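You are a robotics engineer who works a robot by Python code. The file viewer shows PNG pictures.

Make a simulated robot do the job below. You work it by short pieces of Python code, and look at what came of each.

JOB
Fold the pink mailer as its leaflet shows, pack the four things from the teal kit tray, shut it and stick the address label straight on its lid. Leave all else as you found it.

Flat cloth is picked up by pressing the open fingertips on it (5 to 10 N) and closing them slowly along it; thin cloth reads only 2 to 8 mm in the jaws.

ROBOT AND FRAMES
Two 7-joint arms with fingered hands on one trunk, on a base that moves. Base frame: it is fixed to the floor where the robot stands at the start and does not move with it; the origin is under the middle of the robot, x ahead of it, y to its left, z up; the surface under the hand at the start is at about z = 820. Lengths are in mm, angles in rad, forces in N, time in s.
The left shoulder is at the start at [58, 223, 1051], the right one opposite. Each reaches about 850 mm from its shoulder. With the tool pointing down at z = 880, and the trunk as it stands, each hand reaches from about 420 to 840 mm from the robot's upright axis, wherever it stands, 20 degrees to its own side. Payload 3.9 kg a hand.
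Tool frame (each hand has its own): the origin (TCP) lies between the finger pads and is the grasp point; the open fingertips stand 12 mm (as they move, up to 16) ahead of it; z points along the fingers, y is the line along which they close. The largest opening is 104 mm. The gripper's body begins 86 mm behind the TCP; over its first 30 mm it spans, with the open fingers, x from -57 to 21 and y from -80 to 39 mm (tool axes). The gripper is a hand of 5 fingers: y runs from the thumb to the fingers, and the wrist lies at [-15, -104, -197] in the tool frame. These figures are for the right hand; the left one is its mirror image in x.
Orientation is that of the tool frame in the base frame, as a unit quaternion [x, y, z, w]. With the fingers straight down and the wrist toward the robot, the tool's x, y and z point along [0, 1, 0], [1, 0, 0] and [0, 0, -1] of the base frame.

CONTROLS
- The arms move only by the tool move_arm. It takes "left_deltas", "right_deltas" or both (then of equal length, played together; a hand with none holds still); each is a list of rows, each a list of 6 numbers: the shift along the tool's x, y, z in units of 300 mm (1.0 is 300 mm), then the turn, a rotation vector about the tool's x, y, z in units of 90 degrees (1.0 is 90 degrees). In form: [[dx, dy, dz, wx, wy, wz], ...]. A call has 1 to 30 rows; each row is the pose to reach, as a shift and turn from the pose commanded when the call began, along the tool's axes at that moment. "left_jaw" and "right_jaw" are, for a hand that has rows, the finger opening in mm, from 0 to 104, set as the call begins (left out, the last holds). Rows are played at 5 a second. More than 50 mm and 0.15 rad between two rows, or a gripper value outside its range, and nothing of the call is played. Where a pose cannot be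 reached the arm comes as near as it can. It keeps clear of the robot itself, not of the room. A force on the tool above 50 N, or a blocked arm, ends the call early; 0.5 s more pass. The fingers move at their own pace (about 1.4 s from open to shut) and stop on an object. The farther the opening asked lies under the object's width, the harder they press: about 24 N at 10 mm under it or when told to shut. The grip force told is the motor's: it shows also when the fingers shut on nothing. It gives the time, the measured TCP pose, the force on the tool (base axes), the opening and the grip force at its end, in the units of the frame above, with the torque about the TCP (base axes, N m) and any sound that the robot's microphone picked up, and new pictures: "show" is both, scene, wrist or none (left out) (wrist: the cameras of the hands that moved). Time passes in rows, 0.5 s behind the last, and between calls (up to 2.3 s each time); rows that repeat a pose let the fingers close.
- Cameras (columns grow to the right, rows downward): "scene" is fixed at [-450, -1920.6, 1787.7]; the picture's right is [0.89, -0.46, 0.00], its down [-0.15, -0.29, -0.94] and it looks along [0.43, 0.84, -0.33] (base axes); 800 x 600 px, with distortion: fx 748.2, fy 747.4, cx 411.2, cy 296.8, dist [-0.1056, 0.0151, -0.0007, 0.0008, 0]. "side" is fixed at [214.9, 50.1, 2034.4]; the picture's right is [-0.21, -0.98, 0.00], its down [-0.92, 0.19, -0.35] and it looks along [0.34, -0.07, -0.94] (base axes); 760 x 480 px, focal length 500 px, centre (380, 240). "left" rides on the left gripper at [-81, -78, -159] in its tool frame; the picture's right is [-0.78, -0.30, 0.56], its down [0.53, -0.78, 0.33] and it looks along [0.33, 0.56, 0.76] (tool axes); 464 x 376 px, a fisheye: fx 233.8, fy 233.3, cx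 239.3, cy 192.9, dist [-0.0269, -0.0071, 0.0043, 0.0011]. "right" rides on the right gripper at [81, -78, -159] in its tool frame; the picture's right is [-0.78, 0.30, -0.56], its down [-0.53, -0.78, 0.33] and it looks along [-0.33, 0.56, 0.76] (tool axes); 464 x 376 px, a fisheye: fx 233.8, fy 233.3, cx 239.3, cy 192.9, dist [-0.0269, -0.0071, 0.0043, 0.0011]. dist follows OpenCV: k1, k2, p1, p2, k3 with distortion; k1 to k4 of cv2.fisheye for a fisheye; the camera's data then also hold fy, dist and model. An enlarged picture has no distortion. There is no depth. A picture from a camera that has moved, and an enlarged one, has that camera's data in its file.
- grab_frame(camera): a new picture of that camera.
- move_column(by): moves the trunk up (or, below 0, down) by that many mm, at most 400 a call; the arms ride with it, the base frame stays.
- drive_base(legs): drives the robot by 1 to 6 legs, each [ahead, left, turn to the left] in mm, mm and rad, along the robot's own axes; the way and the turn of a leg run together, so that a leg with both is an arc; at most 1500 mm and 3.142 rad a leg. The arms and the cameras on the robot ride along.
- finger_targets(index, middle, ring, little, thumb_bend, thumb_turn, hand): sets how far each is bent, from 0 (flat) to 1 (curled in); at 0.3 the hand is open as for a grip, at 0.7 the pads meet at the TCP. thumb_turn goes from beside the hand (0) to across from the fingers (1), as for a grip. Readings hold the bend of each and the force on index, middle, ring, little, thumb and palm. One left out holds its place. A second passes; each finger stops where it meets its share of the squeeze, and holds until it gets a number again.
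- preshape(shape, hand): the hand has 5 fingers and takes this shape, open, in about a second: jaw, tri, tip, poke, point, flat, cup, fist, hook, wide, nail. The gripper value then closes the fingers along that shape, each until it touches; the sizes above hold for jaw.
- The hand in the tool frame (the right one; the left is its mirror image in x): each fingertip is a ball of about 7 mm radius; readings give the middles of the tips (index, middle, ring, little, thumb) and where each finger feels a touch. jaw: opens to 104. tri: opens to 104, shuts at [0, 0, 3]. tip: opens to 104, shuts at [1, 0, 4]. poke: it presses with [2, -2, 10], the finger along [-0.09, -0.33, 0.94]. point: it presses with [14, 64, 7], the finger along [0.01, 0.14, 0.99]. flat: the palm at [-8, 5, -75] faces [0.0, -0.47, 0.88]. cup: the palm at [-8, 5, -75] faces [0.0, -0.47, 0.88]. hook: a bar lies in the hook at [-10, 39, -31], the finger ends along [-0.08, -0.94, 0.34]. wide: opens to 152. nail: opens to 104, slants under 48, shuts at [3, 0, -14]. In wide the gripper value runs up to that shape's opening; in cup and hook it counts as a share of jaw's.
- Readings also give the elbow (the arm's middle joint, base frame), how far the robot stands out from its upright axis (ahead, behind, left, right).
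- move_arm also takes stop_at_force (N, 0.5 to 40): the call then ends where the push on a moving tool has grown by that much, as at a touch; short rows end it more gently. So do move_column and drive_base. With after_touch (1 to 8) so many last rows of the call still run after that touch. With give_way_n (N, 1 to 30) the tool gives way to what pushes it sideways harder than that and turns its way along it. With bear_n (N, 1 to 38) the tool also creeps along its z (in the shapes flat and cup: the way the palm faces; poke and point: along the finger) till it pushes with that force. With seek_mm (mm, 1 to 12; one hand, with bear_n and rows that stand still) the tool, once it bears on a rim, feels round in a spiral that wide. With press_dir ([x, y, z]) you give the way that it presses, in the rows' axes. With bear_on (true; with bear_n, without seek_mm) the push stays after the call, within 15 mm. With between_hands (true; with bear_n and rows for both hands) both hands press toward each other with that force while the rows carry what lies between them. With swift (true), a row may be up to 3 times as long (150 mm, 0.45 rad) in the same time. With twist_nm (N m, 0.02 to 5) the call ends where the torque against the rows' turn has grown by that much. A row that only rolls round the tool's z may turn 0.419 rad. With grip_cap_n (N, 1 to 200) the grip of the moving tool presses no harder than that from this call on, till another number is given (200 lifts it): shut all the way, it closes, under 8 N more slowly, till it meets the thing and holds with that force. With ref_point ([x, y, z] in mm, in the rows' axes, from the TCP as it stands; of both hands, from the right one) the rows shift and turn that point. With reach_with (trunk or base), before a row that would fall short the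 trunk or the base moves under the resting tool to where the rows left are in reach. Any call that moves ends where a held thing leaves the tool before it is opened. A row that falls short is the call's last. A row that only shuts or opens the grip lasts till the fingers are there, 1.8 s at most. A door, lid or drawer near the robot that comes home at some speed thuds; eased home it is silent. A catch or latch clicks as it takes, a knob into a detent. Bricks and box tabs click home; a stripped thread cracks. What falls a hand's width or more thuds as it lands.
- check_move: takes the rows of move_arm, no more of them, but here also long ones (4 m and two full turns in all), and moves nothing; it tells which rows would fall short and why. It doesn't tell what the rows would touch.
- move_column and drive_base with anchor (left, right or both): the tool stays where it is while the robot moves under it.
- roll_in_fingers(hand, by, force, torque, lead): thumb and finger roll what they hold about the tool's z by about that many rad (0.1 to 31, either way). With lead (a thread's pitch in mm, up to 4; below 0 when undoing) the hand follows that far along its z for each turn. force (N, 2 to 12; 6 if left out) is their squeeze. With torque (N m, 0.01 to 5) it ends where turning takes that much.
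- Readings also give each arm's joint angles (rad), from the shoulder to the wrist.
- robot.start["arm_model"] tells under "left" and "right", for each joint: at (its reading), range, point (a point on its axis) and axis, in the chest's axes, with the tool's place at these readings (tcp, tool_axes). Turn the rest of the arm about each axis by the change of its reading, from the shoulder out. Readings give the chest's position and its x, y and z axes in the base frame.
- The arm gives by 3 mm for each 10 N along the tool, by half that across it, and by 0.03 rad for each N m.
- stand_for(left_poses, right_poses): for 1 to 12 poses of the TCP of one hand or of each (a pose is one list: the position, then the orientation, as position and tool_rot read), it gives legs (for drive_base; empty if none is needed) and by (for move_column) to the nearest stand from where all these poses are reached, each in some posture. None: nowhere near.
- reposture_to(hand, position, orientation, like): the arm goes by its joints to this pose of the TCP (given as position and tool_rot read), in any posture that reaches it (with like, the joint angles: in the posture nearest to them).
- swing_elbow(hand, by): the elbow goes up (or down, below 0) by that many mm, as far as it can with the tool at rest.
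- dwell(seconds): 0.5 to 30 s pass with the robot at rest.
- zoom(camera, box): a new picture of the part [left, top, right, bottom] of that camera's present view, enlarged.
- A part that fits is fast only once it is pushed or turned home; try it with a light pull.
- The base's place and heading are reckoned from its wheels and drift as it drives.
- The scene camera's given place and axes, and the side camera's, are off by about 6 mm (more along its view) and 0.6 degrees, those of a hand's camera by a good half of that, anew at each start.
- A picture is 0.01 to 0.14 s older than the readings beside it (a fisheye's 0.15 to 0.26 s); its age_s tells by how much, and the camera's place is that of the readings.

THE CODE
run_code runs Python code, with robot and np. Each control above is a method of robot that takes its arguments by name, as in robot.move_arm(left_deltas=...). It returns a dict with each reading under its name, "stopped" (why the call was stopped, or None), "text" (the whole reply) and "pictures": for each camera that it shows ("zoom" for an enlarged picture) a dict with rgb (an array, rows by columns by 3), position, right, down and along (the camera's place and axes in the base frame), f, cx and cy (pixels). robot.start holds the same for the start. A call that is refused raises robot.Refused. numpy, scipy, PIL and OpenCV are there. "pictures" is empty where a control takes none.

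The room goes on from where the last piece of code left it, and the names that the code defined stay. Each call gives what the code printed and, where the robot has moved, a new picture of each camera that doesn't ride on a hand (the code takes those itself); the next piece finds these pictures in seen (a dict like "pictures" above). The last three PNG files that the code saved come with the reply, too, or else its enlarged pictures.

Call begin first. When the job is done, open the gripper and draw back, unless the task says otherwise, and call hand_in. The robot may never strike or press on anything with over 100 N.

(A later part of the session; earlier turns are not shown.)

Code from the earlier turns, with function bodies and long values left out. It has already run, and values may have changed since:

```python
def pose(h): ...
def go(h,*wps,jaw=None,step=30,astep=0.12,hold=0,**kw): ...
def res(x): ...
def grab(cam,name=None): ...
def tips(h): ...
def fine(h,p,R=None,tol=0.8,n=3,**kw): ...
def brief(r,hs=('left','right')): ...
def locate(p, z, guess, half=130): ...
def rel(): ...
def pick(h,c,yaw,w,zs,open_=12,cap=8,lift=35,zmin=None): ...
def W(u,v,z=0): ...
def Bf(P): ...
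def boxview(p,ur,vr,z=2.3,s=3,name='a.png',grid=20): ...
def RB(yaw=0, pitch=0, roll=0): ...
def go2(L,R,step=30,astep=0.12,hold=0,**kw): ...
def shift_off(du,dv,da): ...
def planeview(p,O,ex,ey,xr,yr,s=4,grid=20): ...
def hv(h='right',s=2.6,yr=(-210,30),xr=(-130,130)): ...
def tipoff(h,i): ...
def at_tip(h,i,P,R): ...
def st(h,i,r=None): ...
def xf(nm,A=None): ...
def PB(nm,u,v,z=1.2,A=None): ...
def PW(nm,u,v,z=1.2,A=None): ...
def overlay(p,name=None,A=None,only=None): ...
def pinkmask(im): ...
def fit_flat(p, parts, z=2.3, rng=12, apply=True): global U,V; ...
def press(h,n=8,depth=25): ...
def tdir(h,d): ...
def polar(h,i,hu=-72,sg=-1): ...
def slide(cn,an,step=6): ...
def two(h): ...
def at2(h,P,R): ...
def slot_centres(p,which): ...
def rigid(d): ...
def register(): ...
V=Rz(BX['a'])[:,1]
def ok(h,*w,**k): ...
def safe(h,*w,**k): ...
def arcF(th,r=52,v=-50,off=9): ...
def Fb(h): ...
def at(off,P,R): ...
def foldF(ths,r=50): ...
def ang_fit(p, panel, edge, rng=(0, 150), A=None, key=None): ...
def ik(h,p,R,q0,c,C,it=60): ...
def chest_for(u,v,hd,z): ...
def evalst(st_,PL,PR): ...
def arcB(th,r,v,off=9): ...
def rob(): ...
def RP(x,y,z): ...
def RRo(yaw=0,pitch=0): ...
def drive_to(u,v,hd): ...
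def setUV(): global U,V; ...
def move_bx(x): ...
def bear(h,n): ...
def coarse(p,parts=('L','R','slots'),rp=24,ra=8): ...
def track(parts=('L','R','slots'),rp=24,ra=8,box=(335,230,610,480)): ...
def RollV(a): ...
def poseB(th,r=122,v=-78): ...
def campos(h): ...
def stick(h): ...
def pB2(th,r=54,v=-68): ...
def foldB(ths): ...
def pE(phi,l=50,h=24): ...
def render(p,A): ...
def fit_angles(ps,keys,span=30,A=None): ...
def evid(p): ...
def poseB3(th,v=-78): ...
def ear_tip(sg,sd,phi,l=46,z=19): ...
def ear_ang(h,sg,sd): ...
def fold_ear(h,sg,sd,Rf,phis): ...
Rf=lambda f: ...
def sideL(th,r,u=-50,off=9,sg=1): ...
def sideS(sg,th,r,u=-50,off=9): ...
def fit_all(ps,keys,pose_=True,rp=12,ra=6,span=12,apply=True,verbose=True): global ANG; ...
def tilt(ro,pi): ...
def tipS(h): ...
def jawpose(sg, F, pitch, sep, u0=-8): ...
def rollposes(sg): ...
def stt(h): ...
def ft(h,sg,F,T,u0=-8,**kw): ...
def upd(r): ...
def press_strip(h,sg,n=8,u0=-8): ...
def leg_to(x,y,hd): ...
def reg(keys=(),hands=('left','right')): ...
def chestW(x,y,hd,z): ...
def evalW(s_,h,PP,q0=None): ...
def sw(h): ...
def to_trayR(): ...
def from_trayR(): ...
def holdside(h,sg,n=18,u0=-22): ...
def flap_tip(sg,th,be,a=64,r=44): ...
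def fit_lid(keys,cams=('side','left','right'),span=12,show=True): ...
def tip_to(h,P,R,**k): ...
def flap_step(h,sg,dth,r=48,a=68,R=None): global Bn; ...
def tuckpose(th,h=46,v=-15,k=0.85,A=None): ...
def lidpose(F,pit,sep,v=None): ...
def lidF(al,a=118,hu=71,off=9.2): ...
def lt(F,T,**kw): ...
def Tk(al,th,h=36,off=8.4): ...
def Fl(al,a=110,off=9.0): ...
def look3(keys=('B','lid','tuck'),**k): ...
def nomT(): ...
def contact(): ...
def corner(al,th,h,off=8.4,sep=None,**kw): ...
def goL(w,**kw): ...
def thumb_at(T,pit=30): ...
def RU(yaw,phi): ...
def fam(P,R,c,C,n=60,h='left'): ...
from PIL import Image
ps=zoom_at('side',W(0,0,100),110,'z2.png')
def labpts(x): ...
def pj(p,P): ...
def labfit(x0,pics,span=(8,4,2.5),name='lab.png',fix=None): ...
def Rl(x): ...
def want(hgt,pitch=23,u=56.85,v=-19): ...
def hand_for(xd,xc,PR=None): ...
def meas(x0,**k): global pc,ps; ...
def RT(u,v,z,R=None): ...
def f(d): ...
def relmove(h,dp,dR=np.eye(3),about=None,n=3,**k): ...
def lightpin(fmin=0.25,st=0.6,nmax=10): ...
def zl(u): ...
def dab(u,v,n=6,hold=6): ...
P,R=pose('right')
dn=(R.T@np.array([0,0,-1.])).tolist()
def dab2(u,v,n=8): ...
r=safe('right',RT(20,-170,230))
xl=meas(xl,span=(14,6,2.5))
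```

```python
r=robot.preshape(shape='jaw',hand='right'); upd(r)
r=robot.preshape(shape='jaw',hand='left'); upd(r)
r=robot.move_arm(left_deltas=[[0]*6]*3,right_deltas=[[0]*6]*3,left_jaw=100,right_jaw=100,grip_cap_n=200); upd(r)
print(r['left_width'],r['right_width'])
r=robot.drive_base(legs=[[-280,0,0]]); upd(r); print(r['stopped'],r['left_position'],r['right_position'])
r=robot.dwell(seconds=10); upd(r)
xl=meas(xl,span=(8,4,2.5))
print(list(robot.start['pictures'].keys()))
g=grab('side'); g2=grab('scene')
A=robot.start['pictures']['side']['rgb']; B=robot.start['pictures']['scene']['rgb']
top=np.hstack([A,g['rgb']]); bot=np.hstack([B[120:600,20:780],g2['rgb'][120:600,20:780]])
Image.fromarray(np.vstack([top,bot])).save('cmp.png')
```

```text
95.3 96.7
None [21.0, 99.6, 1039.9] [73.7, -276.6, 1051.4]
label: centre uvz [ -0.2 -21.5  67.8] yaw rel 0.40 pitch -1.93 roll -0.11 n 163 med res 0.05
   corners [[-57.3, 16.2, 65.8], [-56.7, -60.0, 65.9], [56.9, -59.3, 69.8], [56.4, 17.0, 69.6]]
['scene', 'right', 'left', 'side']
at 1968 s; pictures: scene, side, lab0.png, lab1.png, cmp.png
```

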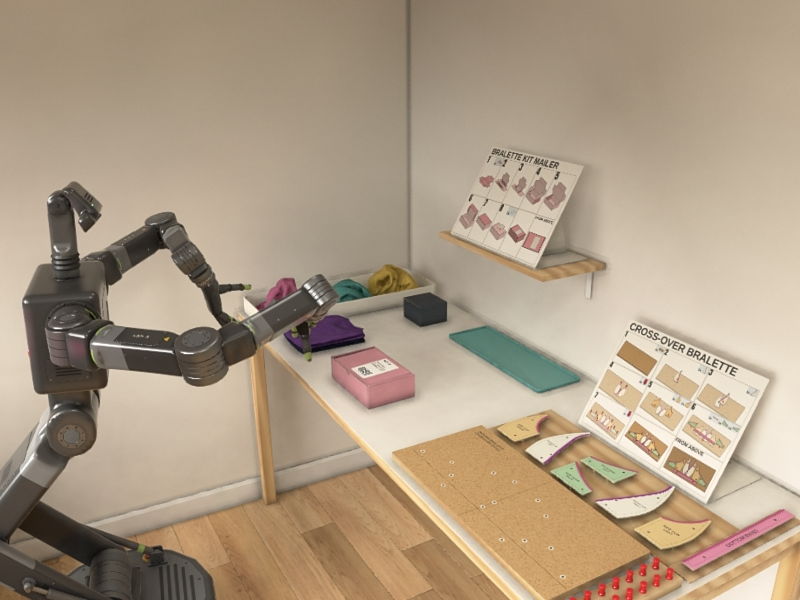

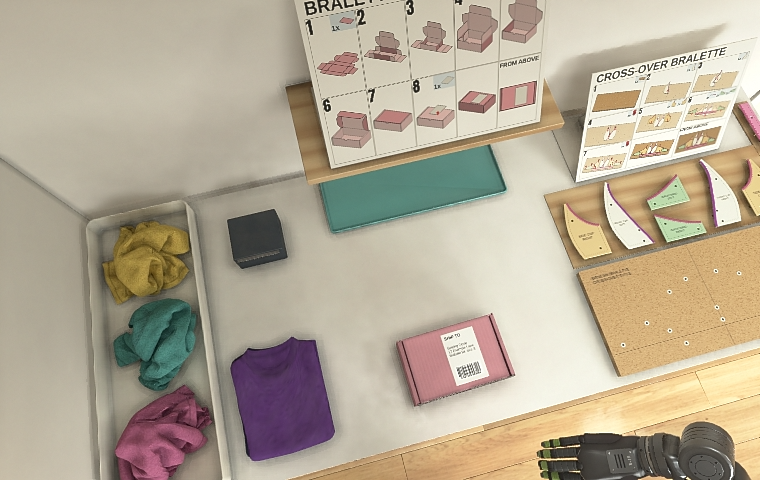

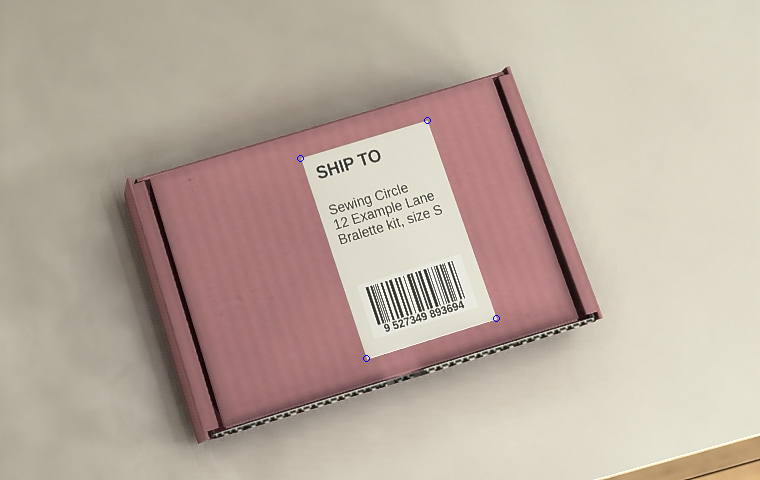

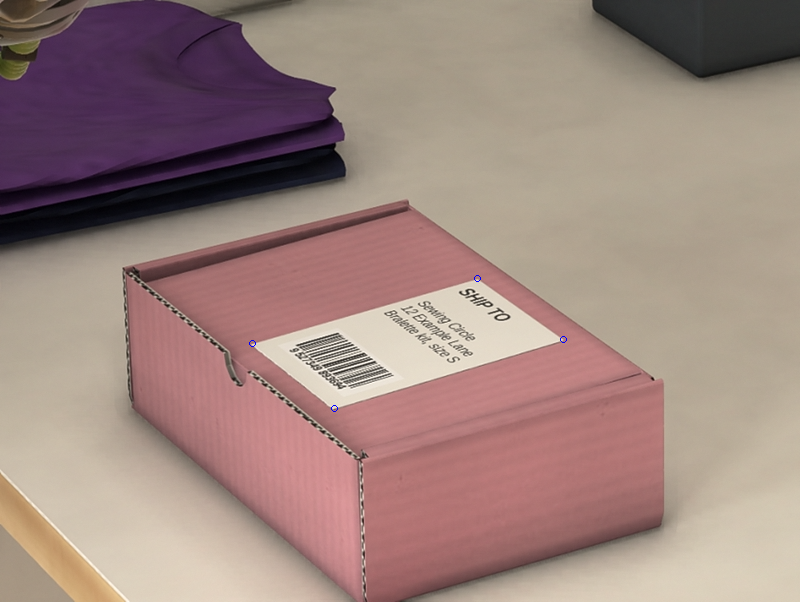

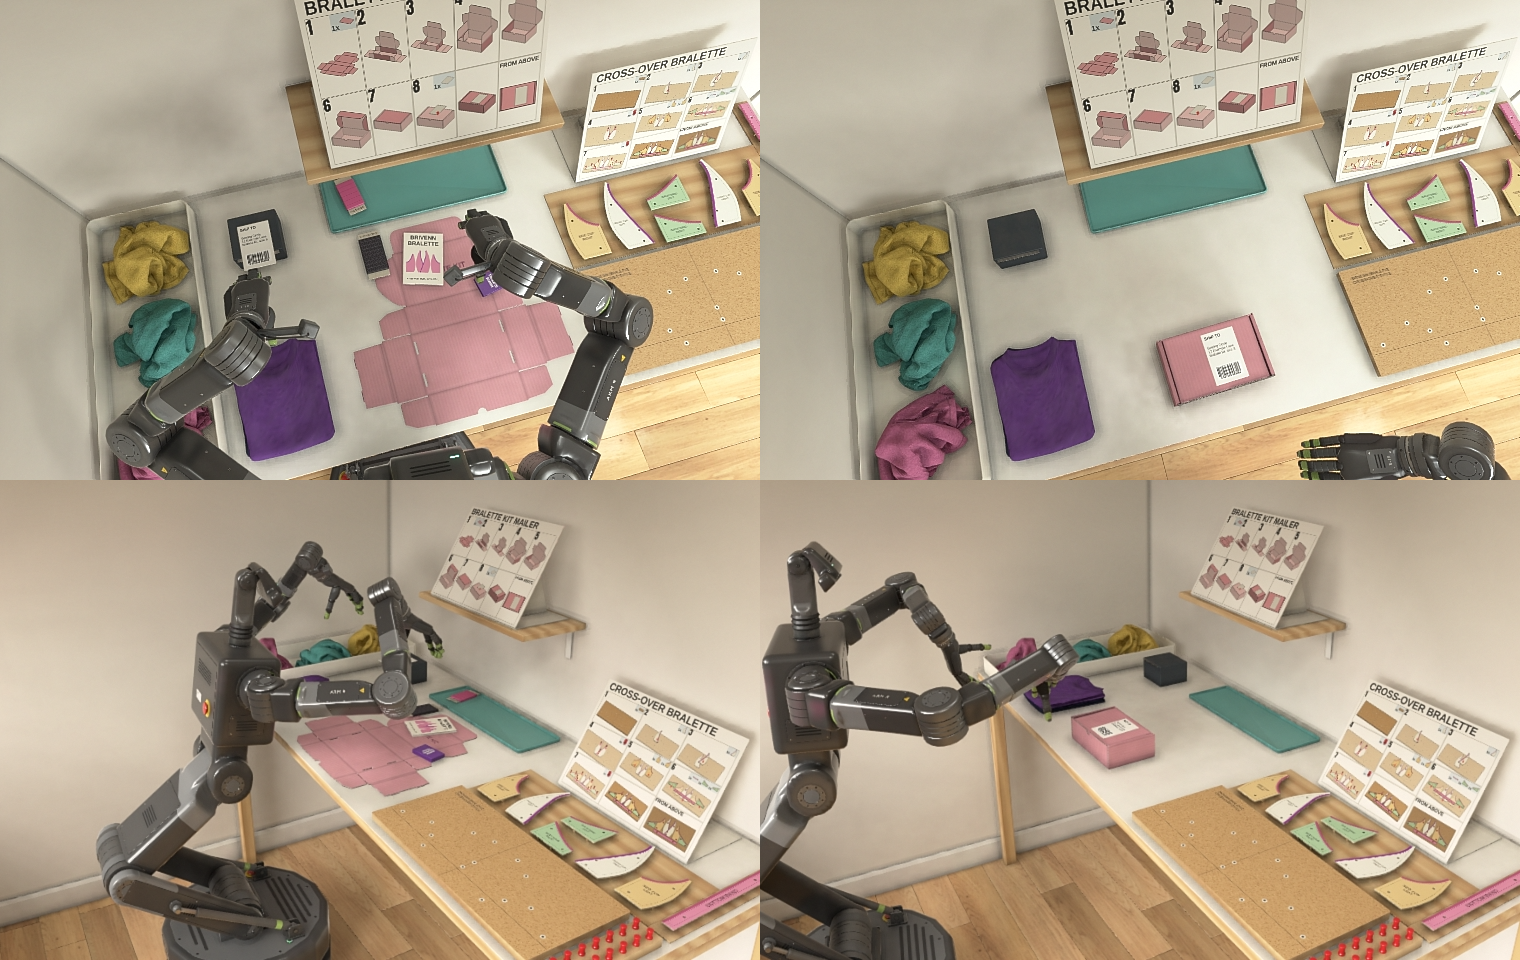

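Request:
hand_in()

```text
Handed in.
```

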